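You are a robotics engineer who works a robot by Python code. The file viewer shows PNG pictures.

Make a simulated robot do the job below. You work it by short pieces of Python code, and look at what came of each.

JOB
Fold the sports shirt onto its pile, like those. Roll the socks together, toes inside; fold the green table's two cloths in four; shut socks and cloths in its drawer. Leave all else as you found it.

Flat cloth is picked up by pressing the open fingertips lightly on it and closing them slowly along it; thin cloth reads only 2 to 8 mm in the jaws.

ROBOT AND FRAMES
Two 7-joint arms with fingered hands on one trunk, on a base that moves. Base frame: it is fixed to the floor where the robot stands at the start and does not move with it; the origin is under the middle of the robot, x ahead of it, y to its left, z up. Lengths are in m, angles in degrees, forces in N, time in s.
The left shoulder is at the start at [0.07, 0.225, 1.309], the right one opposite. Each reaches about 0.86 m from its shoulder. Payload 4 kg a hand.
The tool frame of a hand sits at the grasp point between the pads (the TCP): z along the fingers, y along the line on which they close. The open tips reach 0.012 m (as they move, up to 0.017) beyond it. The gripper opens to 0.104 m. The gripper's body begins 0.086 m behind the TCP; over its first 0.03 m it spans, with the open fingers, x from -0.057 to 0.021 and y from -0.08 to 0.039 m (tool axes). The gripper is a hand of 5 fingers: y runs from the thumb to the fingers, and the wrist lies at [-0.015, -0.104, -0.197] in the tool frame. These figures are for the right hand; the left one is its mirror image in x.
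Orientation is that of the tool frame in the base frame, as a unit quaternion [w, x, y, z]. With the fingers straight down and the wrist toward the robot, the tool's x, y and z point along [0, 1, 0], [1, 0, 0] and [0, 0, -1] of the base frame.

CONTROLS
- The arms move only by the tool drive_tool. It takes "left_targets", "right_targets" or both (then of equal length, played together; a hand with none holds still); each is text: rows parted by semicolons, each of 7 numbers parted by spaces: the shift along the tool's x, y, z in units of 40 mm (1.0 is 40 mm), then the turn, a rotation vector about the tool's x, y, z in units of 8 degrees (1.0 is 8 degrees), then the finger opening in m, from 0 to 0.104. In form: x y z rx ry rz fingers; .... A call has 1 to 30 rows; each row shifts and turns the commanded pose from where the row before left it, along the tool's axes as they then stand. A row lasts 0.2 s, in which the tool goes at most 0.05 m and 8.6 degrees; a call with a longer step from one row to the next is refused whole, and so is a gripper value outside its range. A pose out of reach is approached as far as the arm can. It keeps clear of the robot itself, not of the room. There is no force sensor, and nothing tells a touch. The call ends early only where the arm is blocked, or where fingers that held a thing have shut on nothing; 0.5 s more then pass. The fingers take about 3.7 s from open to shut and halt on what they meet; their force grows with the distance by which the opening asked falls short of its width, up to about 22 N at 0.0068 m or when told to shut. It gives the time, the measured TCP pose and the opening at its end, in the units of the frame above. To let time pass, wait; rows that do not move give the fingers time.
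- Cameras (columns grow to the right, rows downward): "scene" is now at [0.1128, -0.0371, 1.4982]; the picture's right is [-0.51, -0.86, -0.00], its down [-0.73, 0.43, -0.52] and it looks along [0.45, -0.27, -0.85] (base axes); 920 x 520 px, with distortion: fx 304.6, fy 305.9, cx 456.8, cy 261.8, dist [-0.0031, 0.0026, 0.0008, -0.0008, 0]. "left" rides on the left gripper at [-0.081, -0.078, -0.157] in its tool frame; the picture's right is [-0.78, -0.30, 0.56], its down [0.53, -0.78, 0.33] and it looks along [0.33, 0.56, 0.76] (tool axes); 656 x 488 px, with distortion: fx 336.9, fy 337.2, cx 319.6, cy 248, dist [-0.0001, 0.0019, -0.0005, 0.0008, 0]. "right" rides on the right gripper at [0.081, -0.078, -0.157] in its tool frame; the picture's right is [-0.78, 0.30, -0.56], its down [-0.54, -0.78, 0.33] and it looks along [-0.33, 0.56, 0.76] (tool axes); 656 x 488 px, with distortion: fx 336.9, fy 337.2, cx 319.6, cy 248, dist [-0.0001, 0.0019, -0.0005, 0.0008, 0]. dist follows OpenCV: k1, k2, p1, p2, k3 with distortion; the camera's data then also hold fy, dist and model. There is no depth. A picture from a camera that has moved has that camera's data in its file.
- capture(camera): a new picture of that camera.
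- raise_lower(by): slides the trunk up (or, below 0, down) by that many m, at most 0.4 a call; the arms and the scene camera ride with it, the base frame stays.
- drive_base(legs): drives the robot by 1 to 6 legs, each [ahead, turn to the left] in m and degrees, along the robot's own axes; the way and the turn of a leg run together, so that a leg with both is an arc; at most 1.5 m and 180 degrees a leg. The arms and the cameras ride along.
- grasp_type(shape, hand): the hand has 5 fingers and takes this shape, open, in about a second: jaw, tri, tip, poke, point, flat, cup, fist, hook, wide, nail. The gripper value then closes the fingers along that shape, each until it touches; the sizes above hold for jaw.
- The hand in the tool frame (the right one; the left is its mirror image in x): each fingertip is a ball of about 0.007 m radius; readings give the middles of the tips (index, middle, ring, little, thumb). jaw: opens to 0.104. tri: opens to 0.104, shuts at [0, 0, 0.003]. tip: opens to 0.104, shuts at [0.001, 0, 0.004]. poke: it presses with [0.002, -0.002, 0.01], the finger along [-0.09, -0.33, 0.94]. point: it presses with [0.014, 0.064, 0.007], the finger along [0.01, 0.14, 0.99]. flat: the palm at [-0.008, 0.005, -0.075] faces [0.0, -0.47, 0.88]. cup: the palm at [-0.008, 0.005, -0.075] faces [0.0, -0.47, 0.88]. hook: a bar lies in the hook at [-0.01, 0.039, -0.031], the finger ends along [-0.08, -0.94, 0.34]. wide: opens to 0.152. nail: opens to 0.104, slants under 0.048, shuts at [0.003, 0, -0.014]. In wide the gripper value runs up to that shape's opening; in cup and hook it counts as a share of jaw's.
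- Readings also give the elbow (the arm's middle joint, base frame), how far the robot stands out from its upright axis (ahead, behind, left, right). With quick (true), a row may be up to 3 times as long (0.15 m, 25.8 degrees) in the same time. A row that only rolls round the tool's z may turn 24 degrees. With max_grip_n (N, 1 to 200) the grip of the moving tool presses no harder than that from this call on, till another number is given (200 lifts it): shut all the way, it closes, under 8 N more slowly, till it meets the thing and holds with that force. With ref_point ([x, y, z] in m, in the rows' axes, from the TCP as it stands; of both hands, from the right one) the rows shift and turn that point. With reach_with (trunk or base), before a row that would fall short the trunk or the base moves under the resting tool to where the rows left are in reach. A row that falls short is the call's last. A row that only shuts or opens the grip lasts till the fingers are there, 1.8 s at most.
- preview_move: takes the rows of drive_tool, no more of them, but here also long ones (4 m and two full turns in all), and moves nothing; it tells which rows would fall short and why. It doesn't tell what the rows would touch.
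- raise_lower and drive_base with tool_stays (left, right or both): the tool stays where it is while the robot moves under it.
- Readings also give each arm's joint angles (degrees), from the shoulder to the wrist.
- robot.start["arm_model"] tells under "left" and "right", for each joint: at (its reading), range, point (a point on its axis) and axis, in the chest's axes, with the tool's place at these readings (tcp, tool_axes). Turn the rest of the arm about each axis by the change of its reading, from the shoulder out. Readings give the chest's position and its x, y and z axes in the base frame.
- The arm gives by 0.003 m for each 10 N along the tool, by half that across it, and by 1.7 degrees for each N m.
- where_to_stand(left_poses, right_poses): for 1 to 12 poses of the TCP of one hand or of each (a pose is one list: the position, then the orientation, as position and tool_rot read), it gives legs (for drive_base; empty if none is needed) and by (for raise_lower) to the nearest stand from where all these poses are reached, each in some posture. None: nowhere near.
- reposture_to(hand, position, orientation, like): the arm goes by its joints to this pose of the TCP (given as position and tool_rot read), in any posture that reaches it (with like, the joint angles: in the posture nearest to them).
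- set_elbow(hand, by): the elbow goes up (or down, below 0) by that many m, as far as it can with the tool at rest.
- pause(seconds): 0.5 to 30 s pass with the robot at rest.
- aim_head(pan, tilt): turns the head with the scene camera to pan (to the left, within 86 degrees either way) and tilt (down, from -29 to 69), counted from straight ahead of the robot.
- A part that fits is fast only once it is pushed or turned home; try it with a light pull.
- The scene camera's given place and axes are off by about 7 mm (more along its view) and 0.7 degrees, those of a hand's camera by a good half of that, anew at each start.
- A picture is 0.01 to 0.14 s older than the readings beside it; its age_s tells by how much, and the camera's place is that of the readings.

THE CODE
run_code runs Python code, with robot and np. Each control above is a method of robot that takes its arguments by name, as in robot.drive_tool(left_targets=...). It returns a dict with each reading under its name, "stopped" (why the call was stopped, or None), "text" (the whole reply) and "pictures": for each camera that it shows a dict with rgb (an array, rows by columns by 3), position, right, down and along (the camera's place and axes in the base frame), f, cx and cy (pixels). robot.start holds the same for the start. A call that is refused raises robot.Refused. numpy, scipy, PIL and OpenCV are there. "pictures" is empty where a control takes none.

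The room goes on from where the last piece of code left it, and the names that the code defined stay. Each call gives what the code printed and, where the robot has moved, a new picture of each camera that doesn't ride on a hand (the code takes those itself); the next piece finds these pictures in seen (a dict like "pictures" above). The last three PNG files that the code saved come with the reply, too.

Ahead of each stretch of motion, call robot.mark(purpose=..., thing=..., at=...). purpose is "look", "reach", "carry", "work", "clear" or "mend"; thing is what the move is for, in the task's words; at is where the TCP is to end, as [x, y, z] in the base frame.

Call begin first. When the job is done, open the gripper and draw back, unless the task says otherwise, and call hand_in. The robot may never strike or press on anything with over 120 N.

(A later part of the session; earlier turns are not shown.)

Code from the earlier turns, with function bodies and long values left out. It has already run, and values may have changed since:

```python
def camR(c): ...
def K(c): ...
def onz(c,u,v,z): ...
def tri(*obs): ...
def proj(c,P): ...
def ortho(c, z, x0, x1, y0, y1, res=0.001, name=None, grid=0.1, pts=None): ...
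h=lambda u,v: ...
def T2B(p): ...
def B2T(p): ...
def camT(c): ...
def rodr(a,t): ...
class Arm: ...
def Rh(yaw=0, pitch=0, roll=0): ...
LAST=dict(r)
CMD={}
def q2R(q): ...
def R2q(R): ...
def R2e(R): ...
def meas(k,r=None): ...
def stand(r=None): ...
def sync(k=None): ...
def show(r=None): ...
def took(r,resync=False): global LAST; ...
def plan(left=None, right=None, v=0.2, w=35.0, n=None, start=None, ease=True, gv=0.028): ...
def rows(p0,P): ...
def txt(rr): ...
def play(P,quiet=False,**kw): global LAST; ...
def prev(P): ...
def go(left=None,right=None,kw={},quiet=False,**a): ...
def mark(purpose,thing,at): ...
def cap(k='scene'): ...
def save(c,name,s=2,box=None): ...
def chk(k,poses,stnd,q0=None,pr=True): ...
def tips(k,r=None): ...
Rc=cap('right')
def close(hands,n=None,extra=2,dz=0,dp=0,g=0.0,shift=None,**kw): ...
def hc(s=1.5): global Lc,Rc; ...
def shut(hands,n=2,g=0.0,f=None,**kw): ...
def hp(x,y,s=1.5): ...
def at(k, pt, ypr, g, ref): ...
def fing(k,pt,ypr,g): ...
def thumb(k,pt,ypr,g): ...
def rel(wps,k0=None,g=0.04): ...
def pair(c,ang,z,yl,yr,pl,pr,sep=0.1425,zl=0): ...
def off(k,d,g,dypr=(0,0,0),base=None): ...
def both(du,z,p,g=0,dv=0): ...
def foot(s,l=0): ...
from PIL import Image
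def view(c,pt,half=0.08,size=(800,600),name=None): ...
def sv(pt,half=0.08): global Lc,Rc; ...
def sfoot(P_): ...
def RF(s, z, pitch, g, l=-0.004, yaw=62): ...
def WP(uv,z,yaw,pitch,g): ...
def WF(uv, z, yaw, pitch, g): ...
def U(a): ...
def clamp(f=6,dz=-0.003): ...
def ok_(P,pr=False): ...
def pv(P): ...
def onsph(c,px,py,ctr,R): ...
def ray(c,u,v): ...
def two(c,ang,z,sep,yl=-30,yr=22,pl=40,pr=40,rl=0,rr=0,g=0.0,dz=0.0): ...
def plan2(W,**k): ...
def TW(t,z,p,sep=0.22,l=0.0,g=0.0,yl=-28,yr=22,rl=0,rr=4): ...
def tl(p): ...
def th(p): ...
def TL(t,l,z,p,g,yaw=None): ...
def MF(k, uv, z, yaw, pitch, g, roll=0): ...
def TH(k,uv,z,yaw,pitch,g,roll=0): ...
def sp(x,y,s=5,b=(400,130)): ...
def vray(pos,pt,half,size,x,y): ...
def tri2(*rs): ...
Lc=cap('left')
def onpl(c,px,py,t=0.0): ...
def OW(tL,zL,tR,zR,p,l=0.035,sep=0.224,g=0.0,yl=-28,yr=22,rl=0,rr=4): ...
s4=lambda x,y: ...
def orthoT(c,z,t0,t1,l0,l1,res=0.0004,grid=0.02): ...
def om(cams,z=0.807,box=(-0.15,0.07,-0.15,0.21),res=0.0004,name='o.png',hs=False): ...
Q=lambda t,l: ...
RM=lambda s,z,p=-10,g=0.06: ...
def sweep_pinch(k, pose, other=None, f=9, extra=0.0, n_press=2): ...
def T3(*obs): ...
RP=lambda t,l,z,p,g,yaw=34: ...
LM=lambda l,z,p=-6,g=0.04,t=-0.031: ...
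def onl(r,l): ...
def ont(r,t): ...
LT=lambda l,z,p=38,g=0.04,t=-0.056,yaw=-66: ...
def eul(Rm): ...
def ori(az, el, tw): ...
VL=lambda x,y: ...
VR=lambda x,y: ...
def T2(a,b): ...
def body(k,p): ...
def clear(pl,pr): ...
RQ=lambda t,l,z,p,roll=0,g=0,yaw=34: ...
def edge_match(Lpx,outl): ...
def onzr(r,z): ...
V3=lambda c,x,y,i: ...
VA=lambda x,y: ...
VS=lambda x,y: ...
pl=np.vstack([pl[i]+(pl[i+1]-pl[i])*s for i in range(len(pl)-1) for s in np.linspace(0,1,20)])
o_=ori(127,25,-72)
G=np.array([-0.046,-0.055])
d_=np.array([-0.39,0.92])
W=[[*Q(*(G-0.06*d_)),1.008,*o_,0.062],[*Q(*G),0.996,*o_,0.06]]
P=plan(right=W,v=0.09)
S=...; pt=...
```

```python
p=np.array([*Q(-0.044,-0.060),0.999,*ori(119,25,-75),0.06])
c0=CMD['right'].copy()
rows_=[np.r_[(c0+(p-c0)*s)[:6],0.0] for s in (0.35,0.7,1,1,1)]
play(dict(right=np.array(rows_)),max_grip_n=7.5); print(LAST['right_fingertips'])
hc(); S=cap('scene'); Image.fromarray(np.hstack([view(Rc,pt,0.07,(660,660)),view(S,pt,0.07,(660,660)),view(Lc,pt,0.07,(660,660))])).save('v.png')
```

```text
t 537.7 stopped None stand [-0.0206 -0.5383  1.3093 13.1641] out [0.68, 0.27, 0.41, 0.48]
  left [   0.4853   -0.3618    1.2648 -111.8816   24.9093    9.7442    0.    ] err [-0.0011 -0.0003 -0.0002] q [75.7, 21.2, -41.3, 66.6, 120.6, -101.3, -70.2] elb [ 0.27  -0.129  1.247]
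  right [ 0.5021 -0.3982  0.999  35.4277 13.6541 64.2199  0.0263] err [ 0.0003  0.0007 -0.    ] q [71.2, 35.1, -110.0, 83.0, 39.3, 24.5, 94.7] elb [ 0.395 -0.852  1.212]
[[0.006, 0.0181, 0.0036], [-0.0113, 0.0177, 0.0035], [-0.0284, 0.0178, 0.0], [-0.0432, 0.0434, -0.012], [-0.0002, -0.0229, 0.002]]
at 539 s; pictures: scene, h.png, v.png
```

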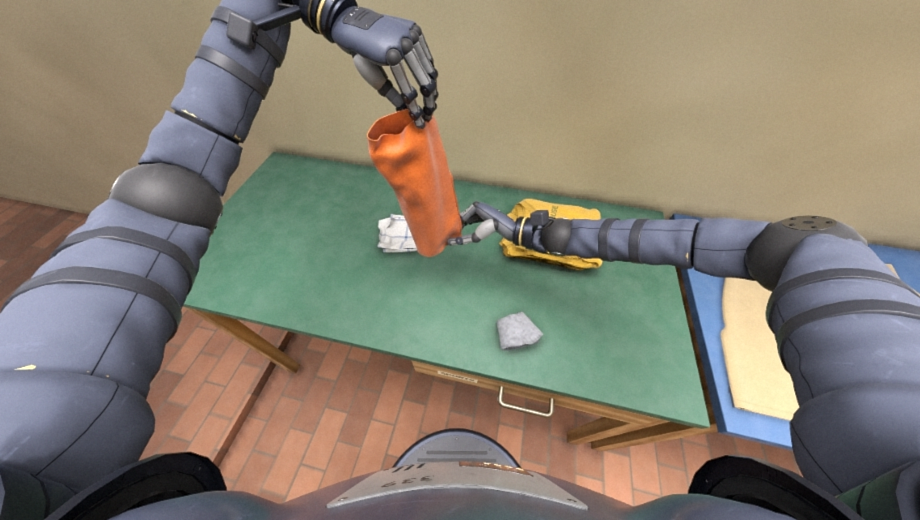

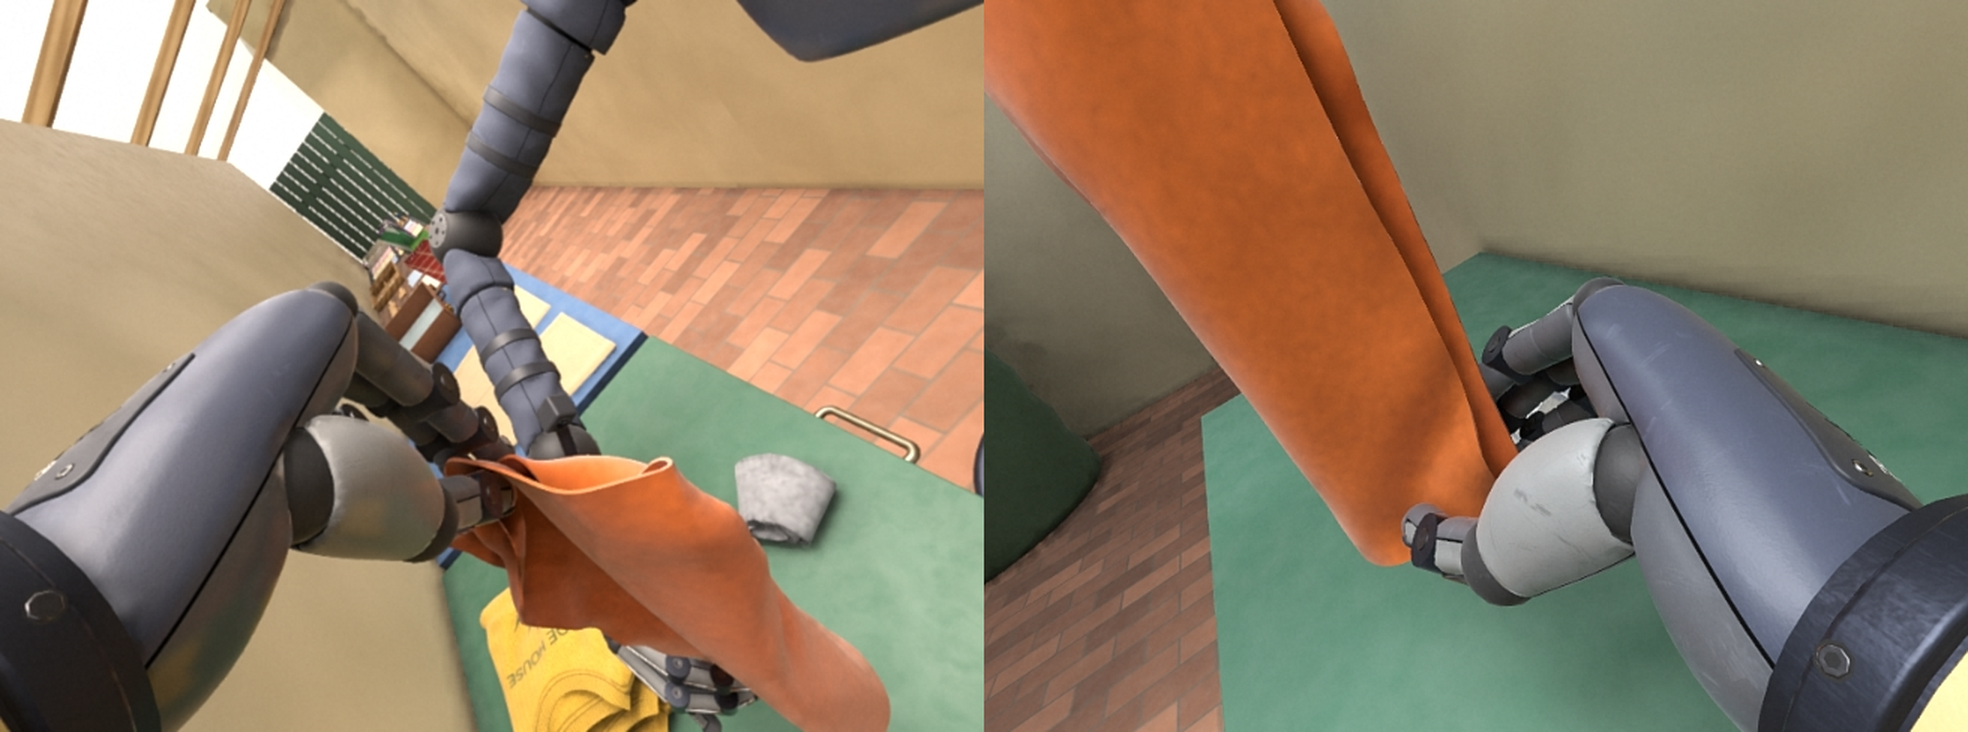

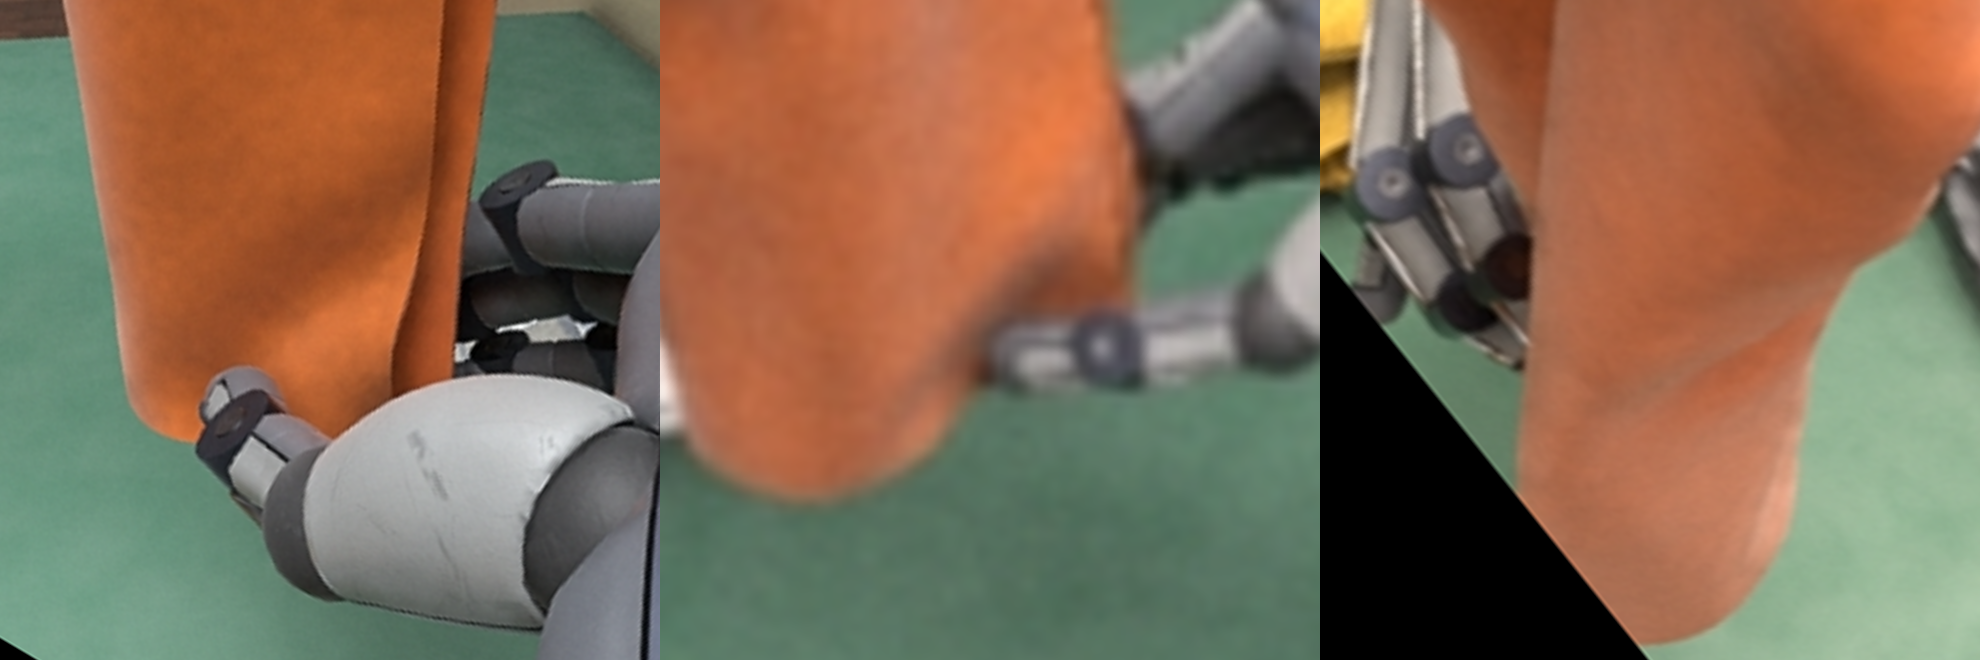

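```python
shut(['right'],n=1)
hc(); S=cap('scene'); Image.fromarray(np.hstack([view(Rc,pt,0.07,(660,660)),view(S,pt,0.07,(660,660)),view(Lc,pt,0.07,(660,660))])).save('v.png')
```

```text
t 539.8 stopped None stand [-0.0206 -0.5381  1.3093 13.1641] out [0.68, 0.27, 0.41, 0.48]
  left [   0.4853   -0.3616    1.2647 -111.8816   24.9093    9.7442    0.    ] err [-0.001  -0.0001 -0.0003] q [75.7, 21.2, -41.3, 66.6, 120.6, -101.3, -70.3] elb [ 0.27  -0.129  1.247]
  right [ 0.5022 -0.398   0.9991 35.4277 13.6541 64.2199  0.    ] err [0.0003 0.0009 0.0001] q [71.2, 35.1, -110.0, 83.0, 39.3, 24.6, 94.7] elb [ 0.395 -0.851  1.212]
right tips [[0.0056, 0.0027, 0.0033], [-0.0118, 0.0008, 0.0041], [-0.027, -0.0004, 0.001], [-0.0432, 0.0434, -0.012], [-0.0004, -0.0109, 0.0041]]
at 540 s; pictures: scene, h.png, v.png
```

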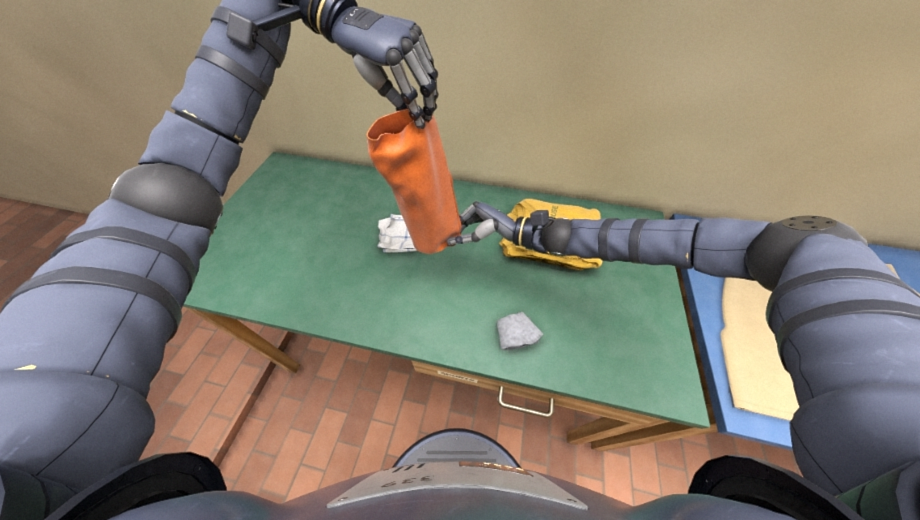

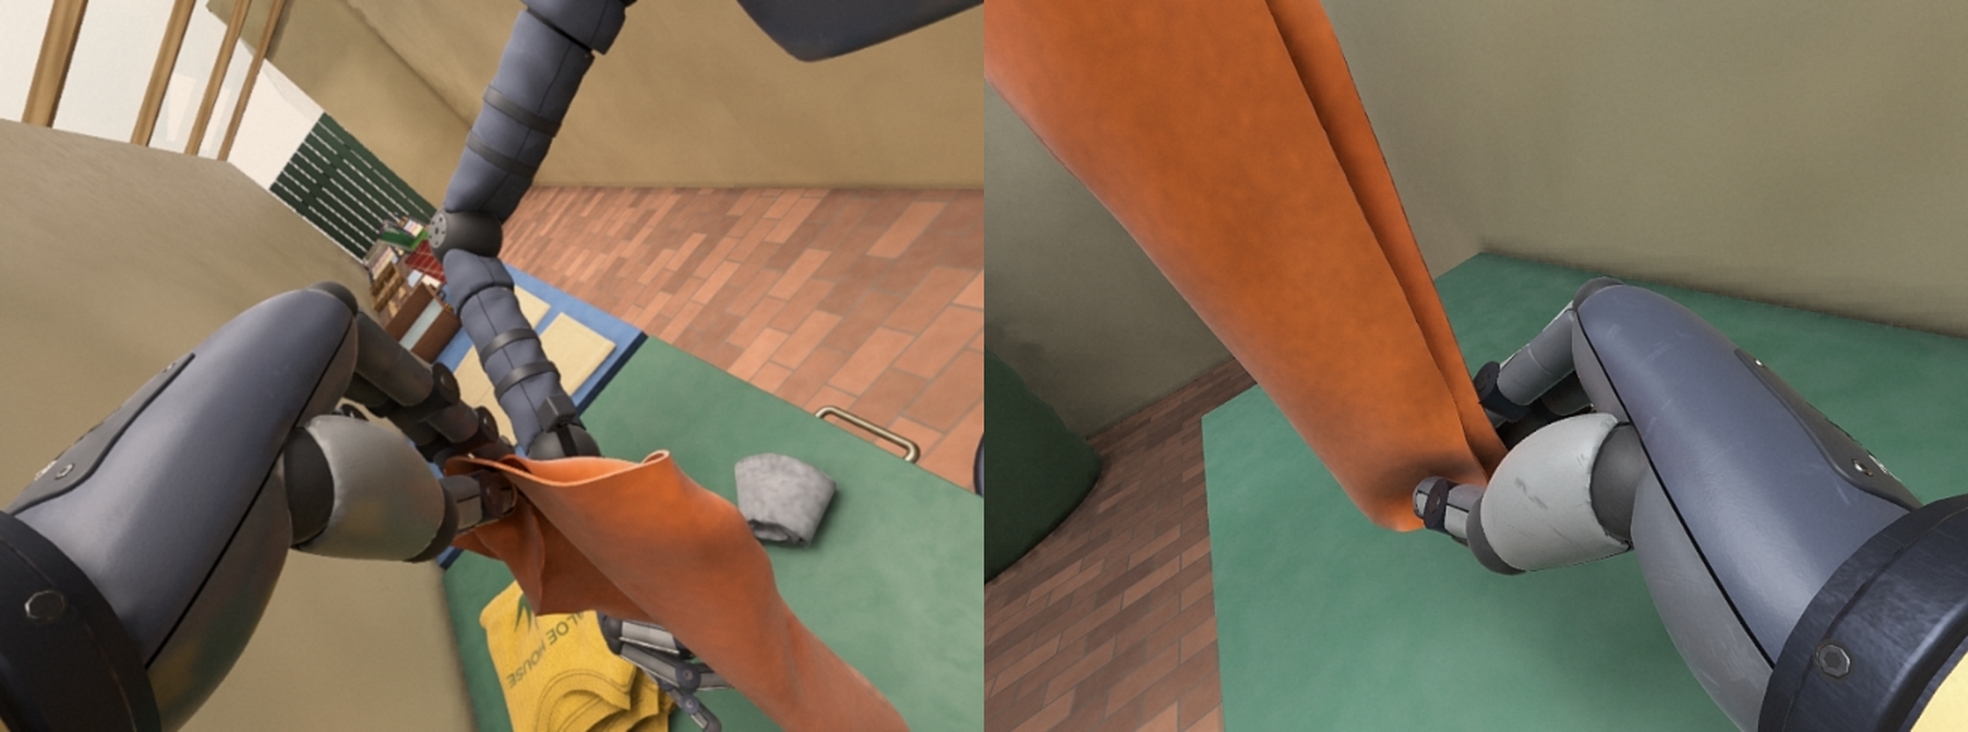

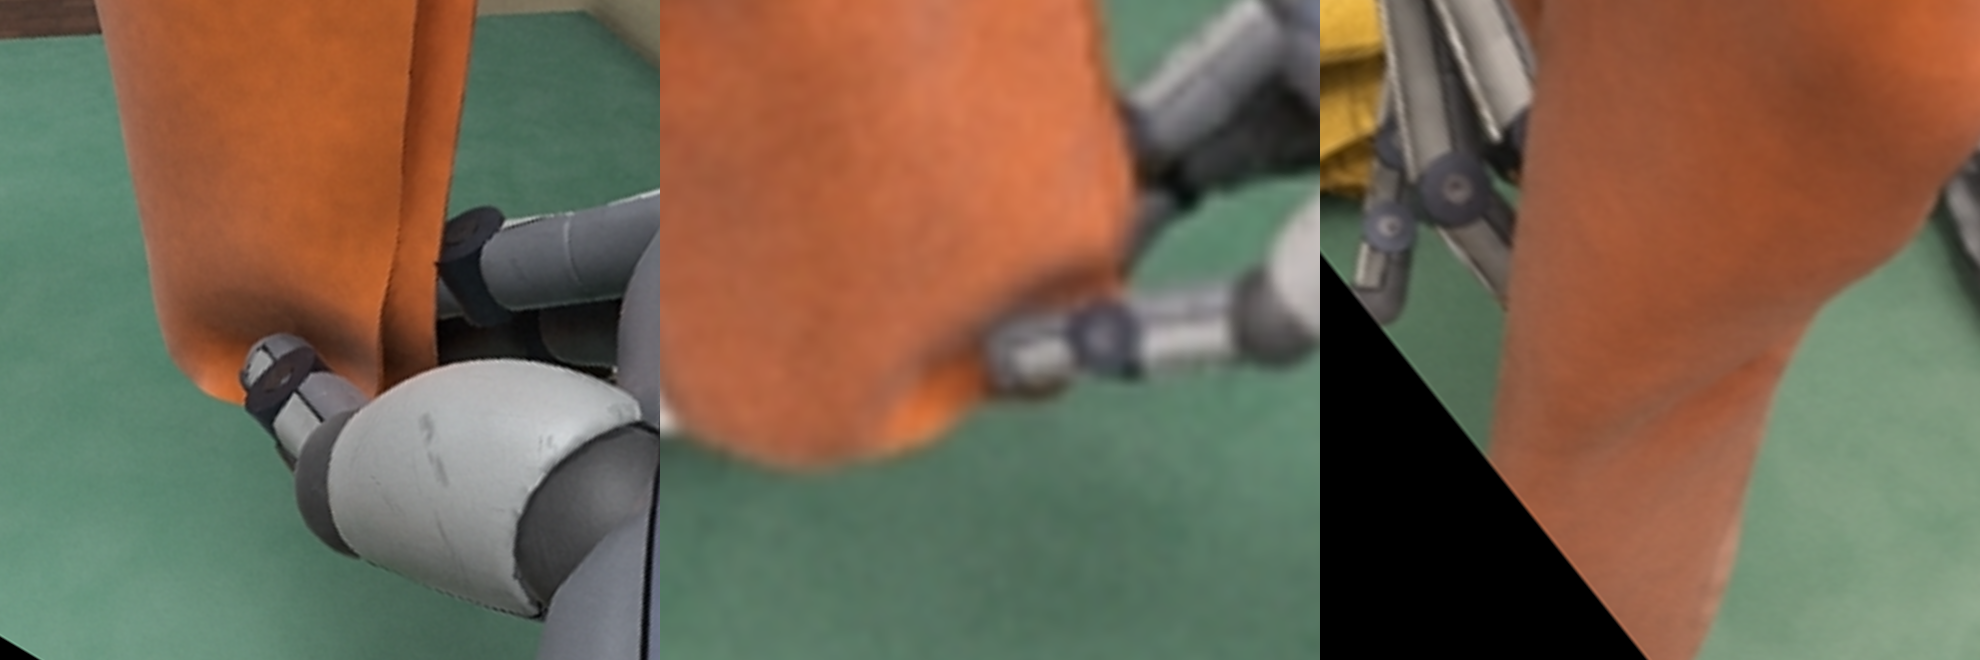

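```python
seq=[([0.47,-0.285,1.22,-98,25,6,0],[0.51,-0.445,1.05,45,18,50,0]),
     ([0.45,-0.235,1.13,-85,25,0,0],[0.50,-0.465,1.13,60,22,30,0]),
     ([0.44,-0.27,1.055,-78,22,0,0],[0.475,-0.44,1.195,76,24,10,0]),
     ([0.435,-0.335,1.01,-76,18,0,0],[0.46,-0.42,1.225,85,24,0,0])]
for a,b in seq: print(clear(a,b),np.linalg.norm(np.array(a[:3])-b[:3]).round(3))
chk('left',[s[0] for s in seq],stand()); chk('right',[s[1] for s in seq],stand())
P=plan2(seq,v=0.15,w=35); print(len(P['left']))
W2=[[0.435,-0.332,1.012,-76,18,0,0.02],[0.47,-0.27,1.06,-76,12,-10,0.04],[0.53,-0.27,1.12,-78,10,-22,0.06]]
if pv(P):
    mark('mend','orange cloth',seq[-1][1]); play(P,quiet=True); print(LAST['right_fingertips'])
    hc(); S=cap('scene'); save(S,'s.png',5,box=(330,100,570,330))
```

```text
([(np.float64(0.201), 'idx', 'pip'), (np.float64(0.205), 'lit', 'pip')], (np.float64(1.206), 'th')) 0.237
([(np.float64(0.202), 'pip', 'idx'), (np.float64(0.202), 'idx', 'idx')], (np.float64(1.116), 'th')) 0.235
([(np.float64(0.158), 'pip', 'idx'), (np.float64(0.158), 'mcp', 'idx')], (np.float64(1.041), 'th')) 0.223
([(np.float64(0.128), 'mcp', 'idx'), (np.float64(0.133), 'mcp', 'th')], (np.float64(0.997), 'th')) 0.233
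left [  0.47   -0.285   1.22  -98.     25.      6.   ] err 0.000 0.0 d 0.532 [ 69.  36. -43.  75. 123. -94. -68.] elb [ 0.21 -0.07  1.23]
left [  0.45   -0.235   1.13  -85.     25.      0.   ] err 0.000 0.0 d 0.518 [ 55.  44. -39.  80. 120. -89. -69.] elb [ 0.15 -0.04  1.18]
left [  0.44   -0.27    1.055 -78.     22.      0.   ] err 0.000 0.0 d 0.482 [ 42.  44. -37.  90. 110. -76. -65.] elb [ 0.12 -0.05  1.14]
left [  0.435  -0.335   1.01  -76.     18.      0.   ] err 0.000 0.0 d 0.457 [ 40.  40. -43.  96.  99. -68. -57.] elb [ 0.12 -0.07  1.12]
right [ 0.51  -0.445  1.05  45.    18.    50.   ] err 0.000 0.0 d 0.475 [  82.   44. -111.   92.   13.   21.  112.] elb [ 0.39 -0.89  1.27]
right [ 0.5   -0.465  1.13  60.    22.    30.   ] err 0.000 0.0 d 0.432 [ 104.   47. -121.  102.   -6.   19.  124.] elb [ 0.38 -0.91  1.36]
right [ 0.475 -0.44   1.195 76.    24.    10.   ] err 0.000 0.0 d 0.401 [ 122.   41. -128.  110.  -12.   15.  125.] elb [ 0.37 -0.89  1.44]
right [ 0.46  -0.42   1.225 85.    24.     0.   ] err 0.000 0.0 d 0.392 [ 128.   37. -128.  112.  -12.   13.  122.] elb [ 0.36 -0.87  1.47]
15
[[0.0071, 0.0034, 0.0036], [-0.0119, -0.0001, 0.0043], [-0.027, -0.0004, 0.001], [-0.0432, 0.0434, -0.012], [0.0001, -0.0105, 0.004]]
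at 544 s; pictures: scene, h.png, s.png
```

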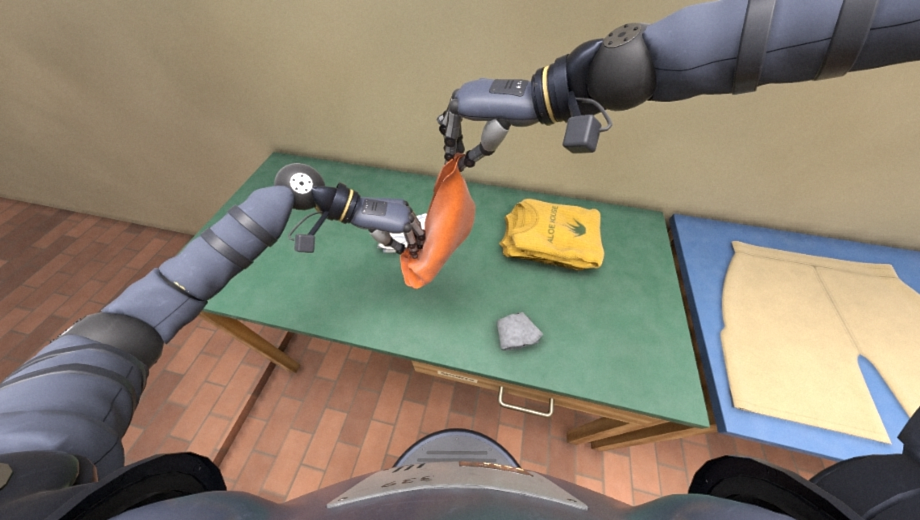

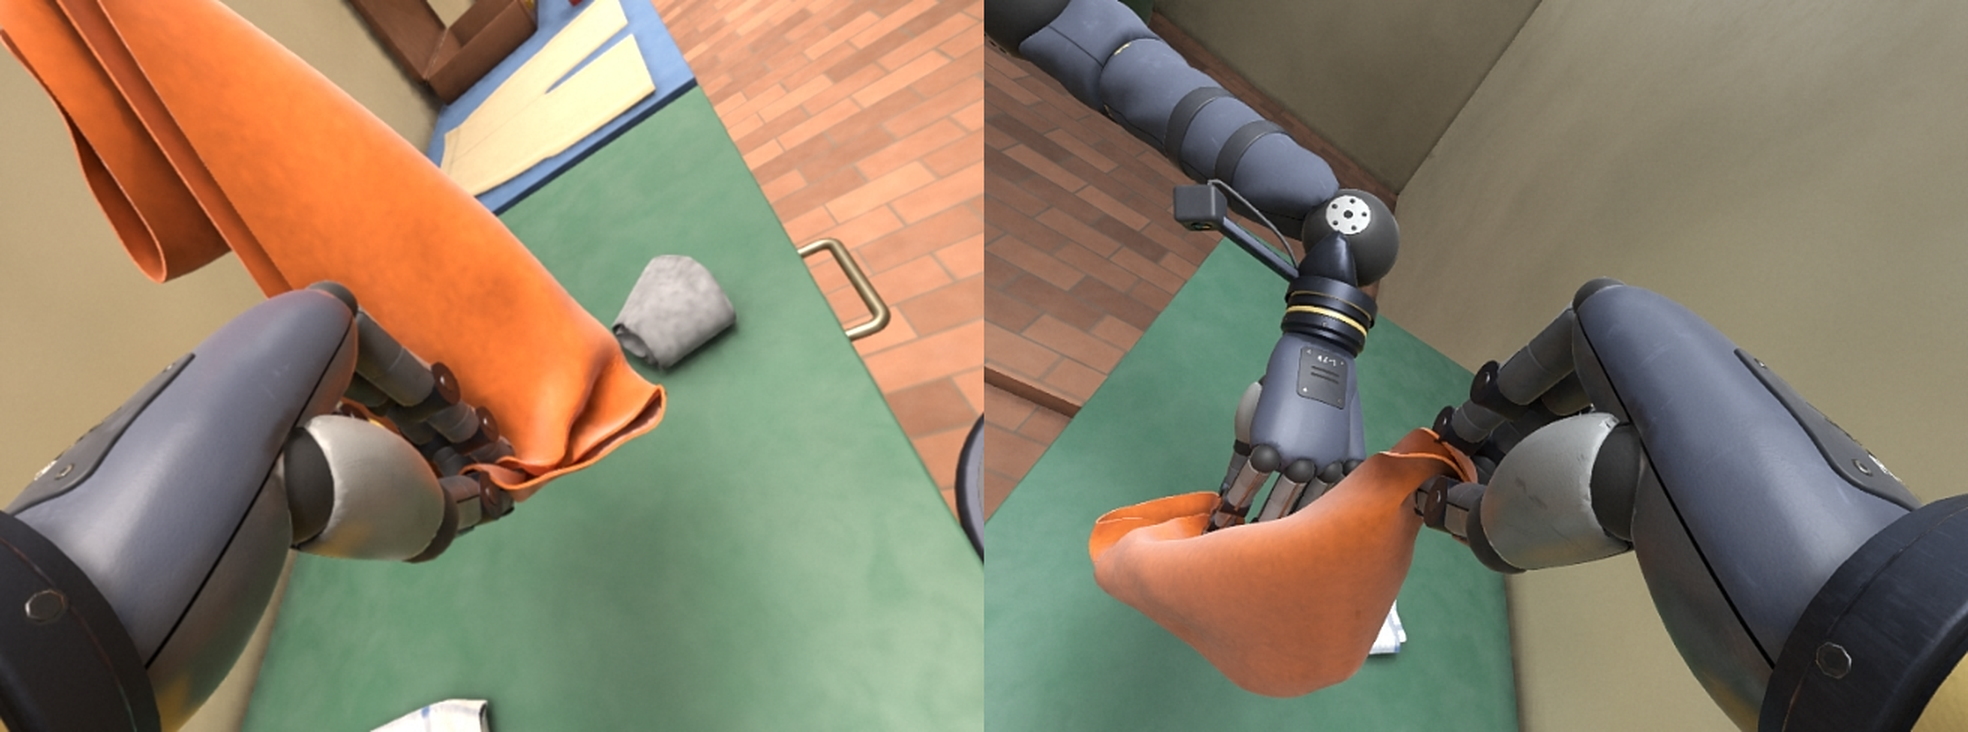

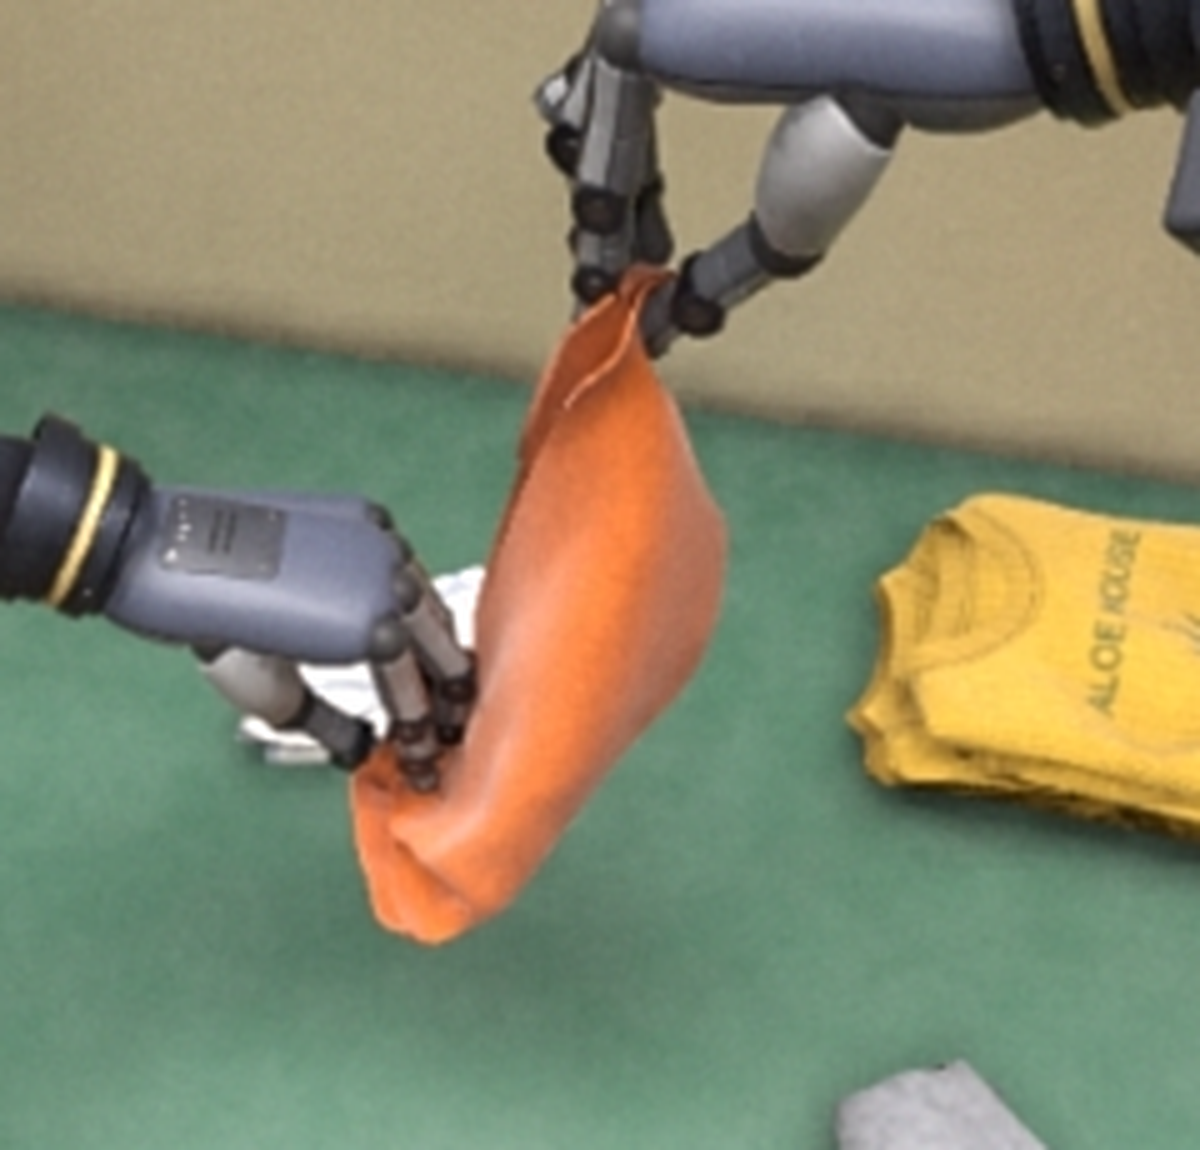

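```python
W2=[[0.435,-0.328,1.014,-76,18,0,0.022],[0.44,-0.275,1.04,-76,14,-4,0.04],[0.52,-0.27,1.13,-80,12,-20,0.06]]
P=plan(left=W2,v=0.15)
if pv(P):
    mark('clear','orange cloth',W2[-1]); play(P); print(LAST['right_fingertips'])
    pt=np.array([0.48,-0.42,1.09])
    hc(); S=cap('scene'); Image.fromarray(np.hstack([view(Lc,pt,0.13,(660,900)),view(S,pt,0.13,(660,900)),view(Rc,pt,0.13,(660,900))])).save('v.png')
```

```text
t 548.0 stopped None stand [-0.0206 -0.5382  1.31   13.1641] out [0.73, 0.27, 0.4, 0.47]
  left [  0.5195  -0.2702   1.13   -80.2341  12.0523 -20.1513   0.0591] err [-0.0005 -0.0002 -0.    ] q [74.1, 21.0, -49.7, 43.7, 108.1, -104.5, -62.0] elb [ 0.269 -0.132  1.237]
  right [ 0.4601 -0.4195  1.2249 85.0865 24.1046 -0.0529  0.    ] err [ 0.0001  0.0005 -0.0001] q [132.0, 33.7, -133.8, 111.8, 11.0, 12.7, 100.7] elb [ 0.351 -0.858  1.489]
[[0.0063, 0.0034, 0.0042], [-0.0119, -0.0001, 0.0043], [-0.027, -0.0004, 0.001], [-0.0432, 0.0434, -0.012], [0.0, -0.0099, 0.0032]]
at 549 s; pictures: scene, h.png, v.png
```

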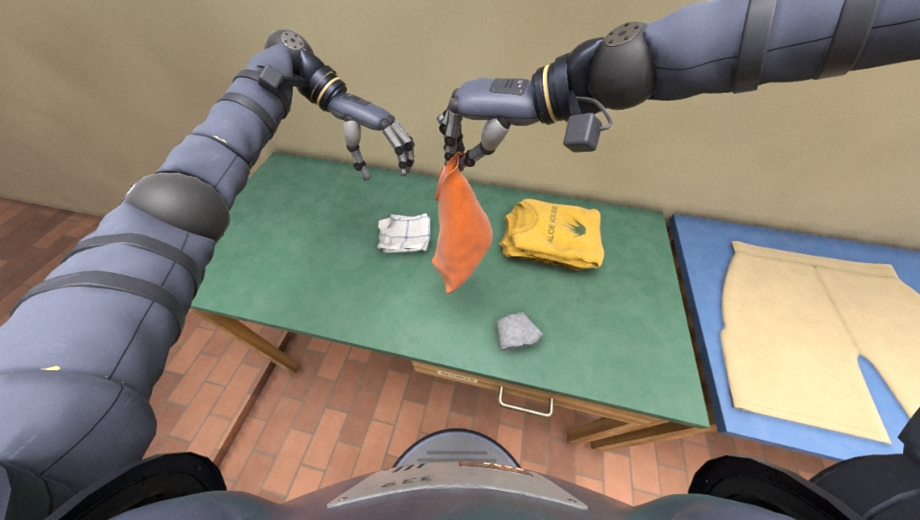

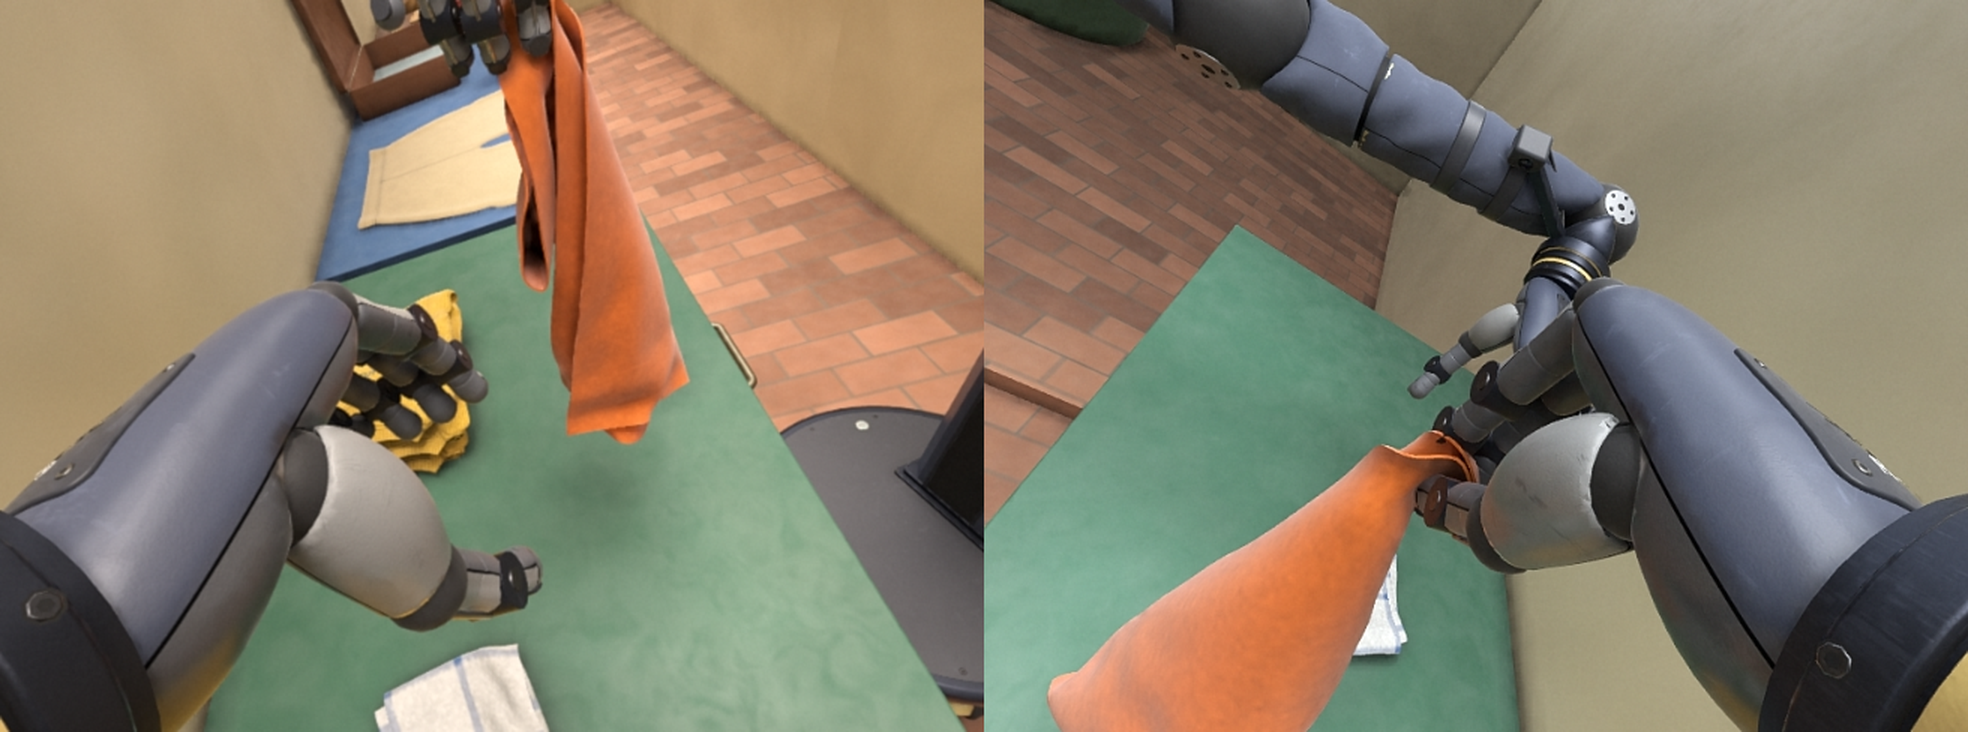

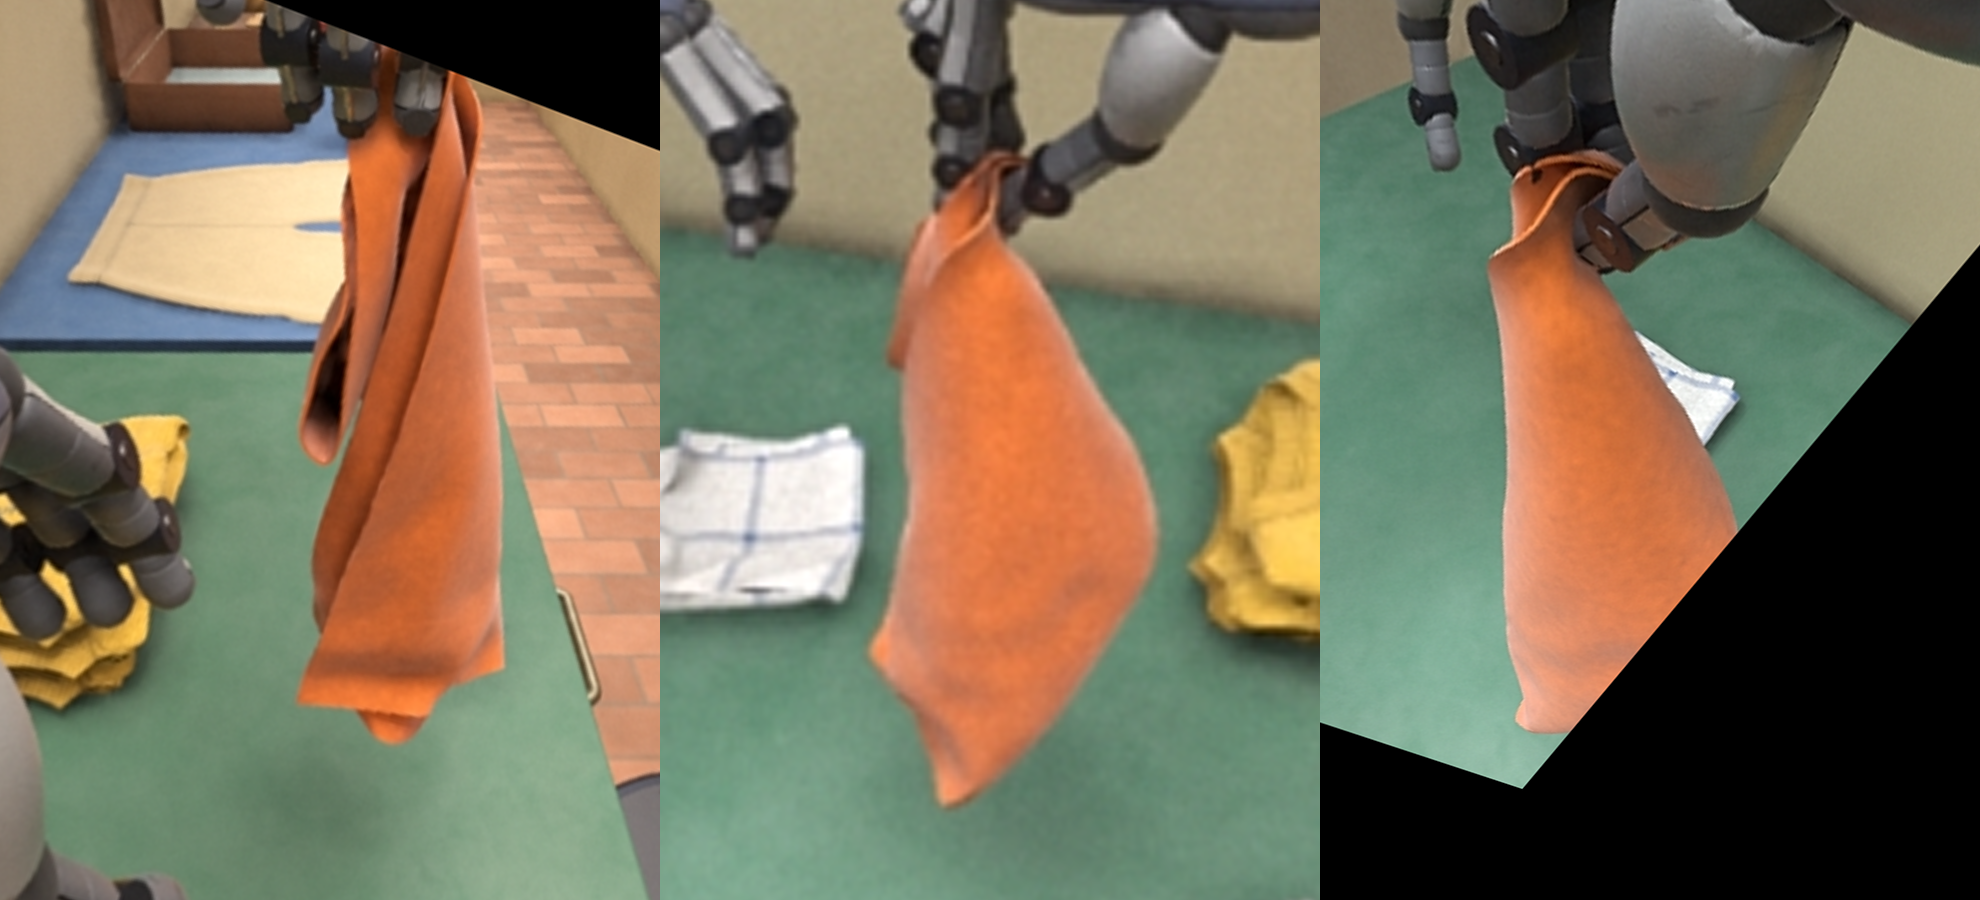

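```python
V3=lambda c,x,y,i: vray(c['position'],pt,0.13,(660,900),x-660*i,y)
print(Lc['position'])
print("A'",tri2(V3(Lc,320,462,0),V3(S,892,367,1)))
print('B2',tri2(V3(Lc,297,703,0),V3(S,870,655,1)))
print('low',tri2(V3(Lc,503,668,0),V3(S,945,805,1)), tri2(V3(Lc,395,743,0),V3(S,945,805,1)))
def match(Lpx,outl,c2,i2):
    for px in Lpx:
        best=[]
        for q in np.array([np.array(outl[i])+(np.array(outl[i+1])-outl[i])*s for i in range(len(outl)-1) for s in np.linspace(0,1,15)]):
            p,e=tri2(V3(Lc,*px,0),V3(c2,*q,i2)); best.append((e[0],p))
        e,p=min(best,key=lambda x:x[0]); print(px,p,e)
match([(345,380),(352,300),(350,180)],[(935,210),(915,235),(900,300),(890,365)],S,1)
match([(470,190),(430,350),(385,490),(335,600)],[(990,210),(935,270),(910,330),(900,400),(908,500),(900,580),(885,630),(870,655)],S,1)
Image.fromarray(np.hstack([view(Lc,[0.49,-0.40,1.11],0.06,(900,900)),view(S,[0.49,-0.40,1.11],0.06,(900,900))])).save('v2.png')
```

```text
[ 0.4784 -0.1632  1.2847]
A' (array([ 0.4848, -0.3785,  1.1187]), [0.0025, 0.0025])
B2 (array([ 0.4788, -0.3772,  0.9647]), [0.0202, 0.0202])
low (array([ 0.3958, -0.4196,  0.9571]), [0.0009, 0.0009]) (array([ 0.4391, -0.4137,  0.8917]), [0.008, 0.008])
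(345, 380) [ 0.475  -0.3848  1.1448] 0.0
(352, 300) [ 0.4729 -0.3895  1.1702] 0.0003
(350, 180) [ 0.4741 -0.3995  1.2038] 0.0
(470, 190) [ 0.438  -0.4069  1.1985] 0.0003
(430, 350) [ 0.4471 -0.3959  1.1493] 0.0001
(385, 490) [ 0.4603 -0.3907  1.0946] 0.0005
(335, 600) [ 0.4777 -0.3845  1.0426] 0.0002
at 549 s; pictures: v2.png
```

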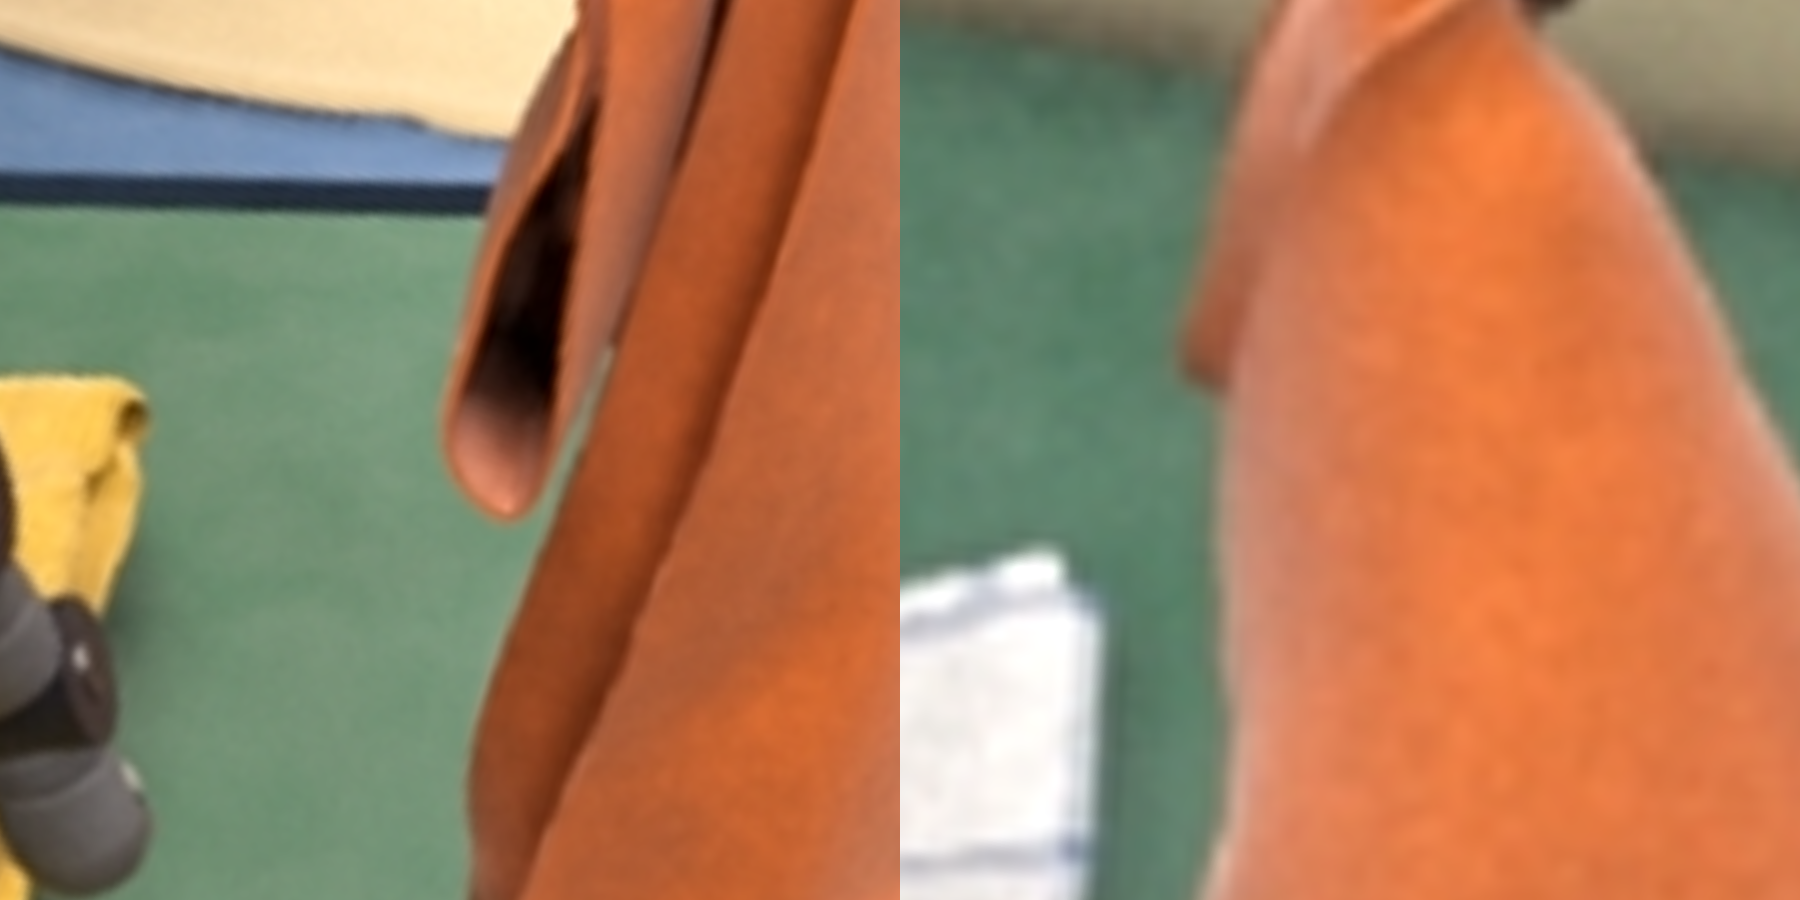

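```python
Lold=Lc
Lp=[0.487,-0.335,1.14,*ori(-88,24,72),0.028]; print(np.round(Lp,2),clear(Lp,CMD['right']),clear([0.486,-0.395,1.128,*ori(-88,24,72),0.028],CMD['right']))
chk('left',[Lp],stand())
P=plan(left=[Lp],v=0.12,w=38)
if pv(P):
    mark('reach','orange cloth',[0.486,-0.395,1.128]); play(P)
    pt=np.array([0.48,-0.39,1.12])
    hc(); Image.fromarray(np.hstack([view(Lc,pt,0.07,(900,900)),view(Lold,pt,0.07,(900,900))])).save('v.png'); print(Lc['position'])
```

```text
[  0.49  -0.34   1.14  -5.53  16.4  -64.91   0.03] ([(np.float64(0.097), 'idx', 'idx'), (np.float64(0.102), 'idx', 'th')], (np.float64(1.107), 'lit')) ([(np.float64(0.08), 'idx', 'th'), (np.float64(0.082), 'pip', 'lit')], (np.float64(1.095), 'lit'))
left [  0.487   -0.335    1.14    -5.5284  16.3976 -64.9138] err 0.000 0.0 d 0.442 [ 29.  37. -25. 100. 103. -48.   9.] elb [ 0.09 -0.08  1.09]
t 553.9 stopped None stand [-0.0206 -0.538   1.3093 13.1641] out [0.61, 0.27, 0.53, 0.47]
  left [  0.486   -0.335    1.1405  -5.4053  16.4741 -64.7323   0.0287] err [-0.001  -0.      0.0005] q [35.6, 45.7, -37.3, 100.4, 114.1, -37.8, 4.7] elb [ 0.093 -0.047  1.124]
  right [ 0.4602 -0.4194  1.2249 85.0865 24.1046 -0.0529  0.    ] err [ 0.0002  0.0006 -0.0001] q [132.1, 33.7, -133.9, 111.7, 11.0, 12.8, 100.7] elb [ 0.35  -0.858  1.489]
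[ 0.3824 -0.2174  1.2523]
at 554 s; pictures: scene, h.png, v.png
```

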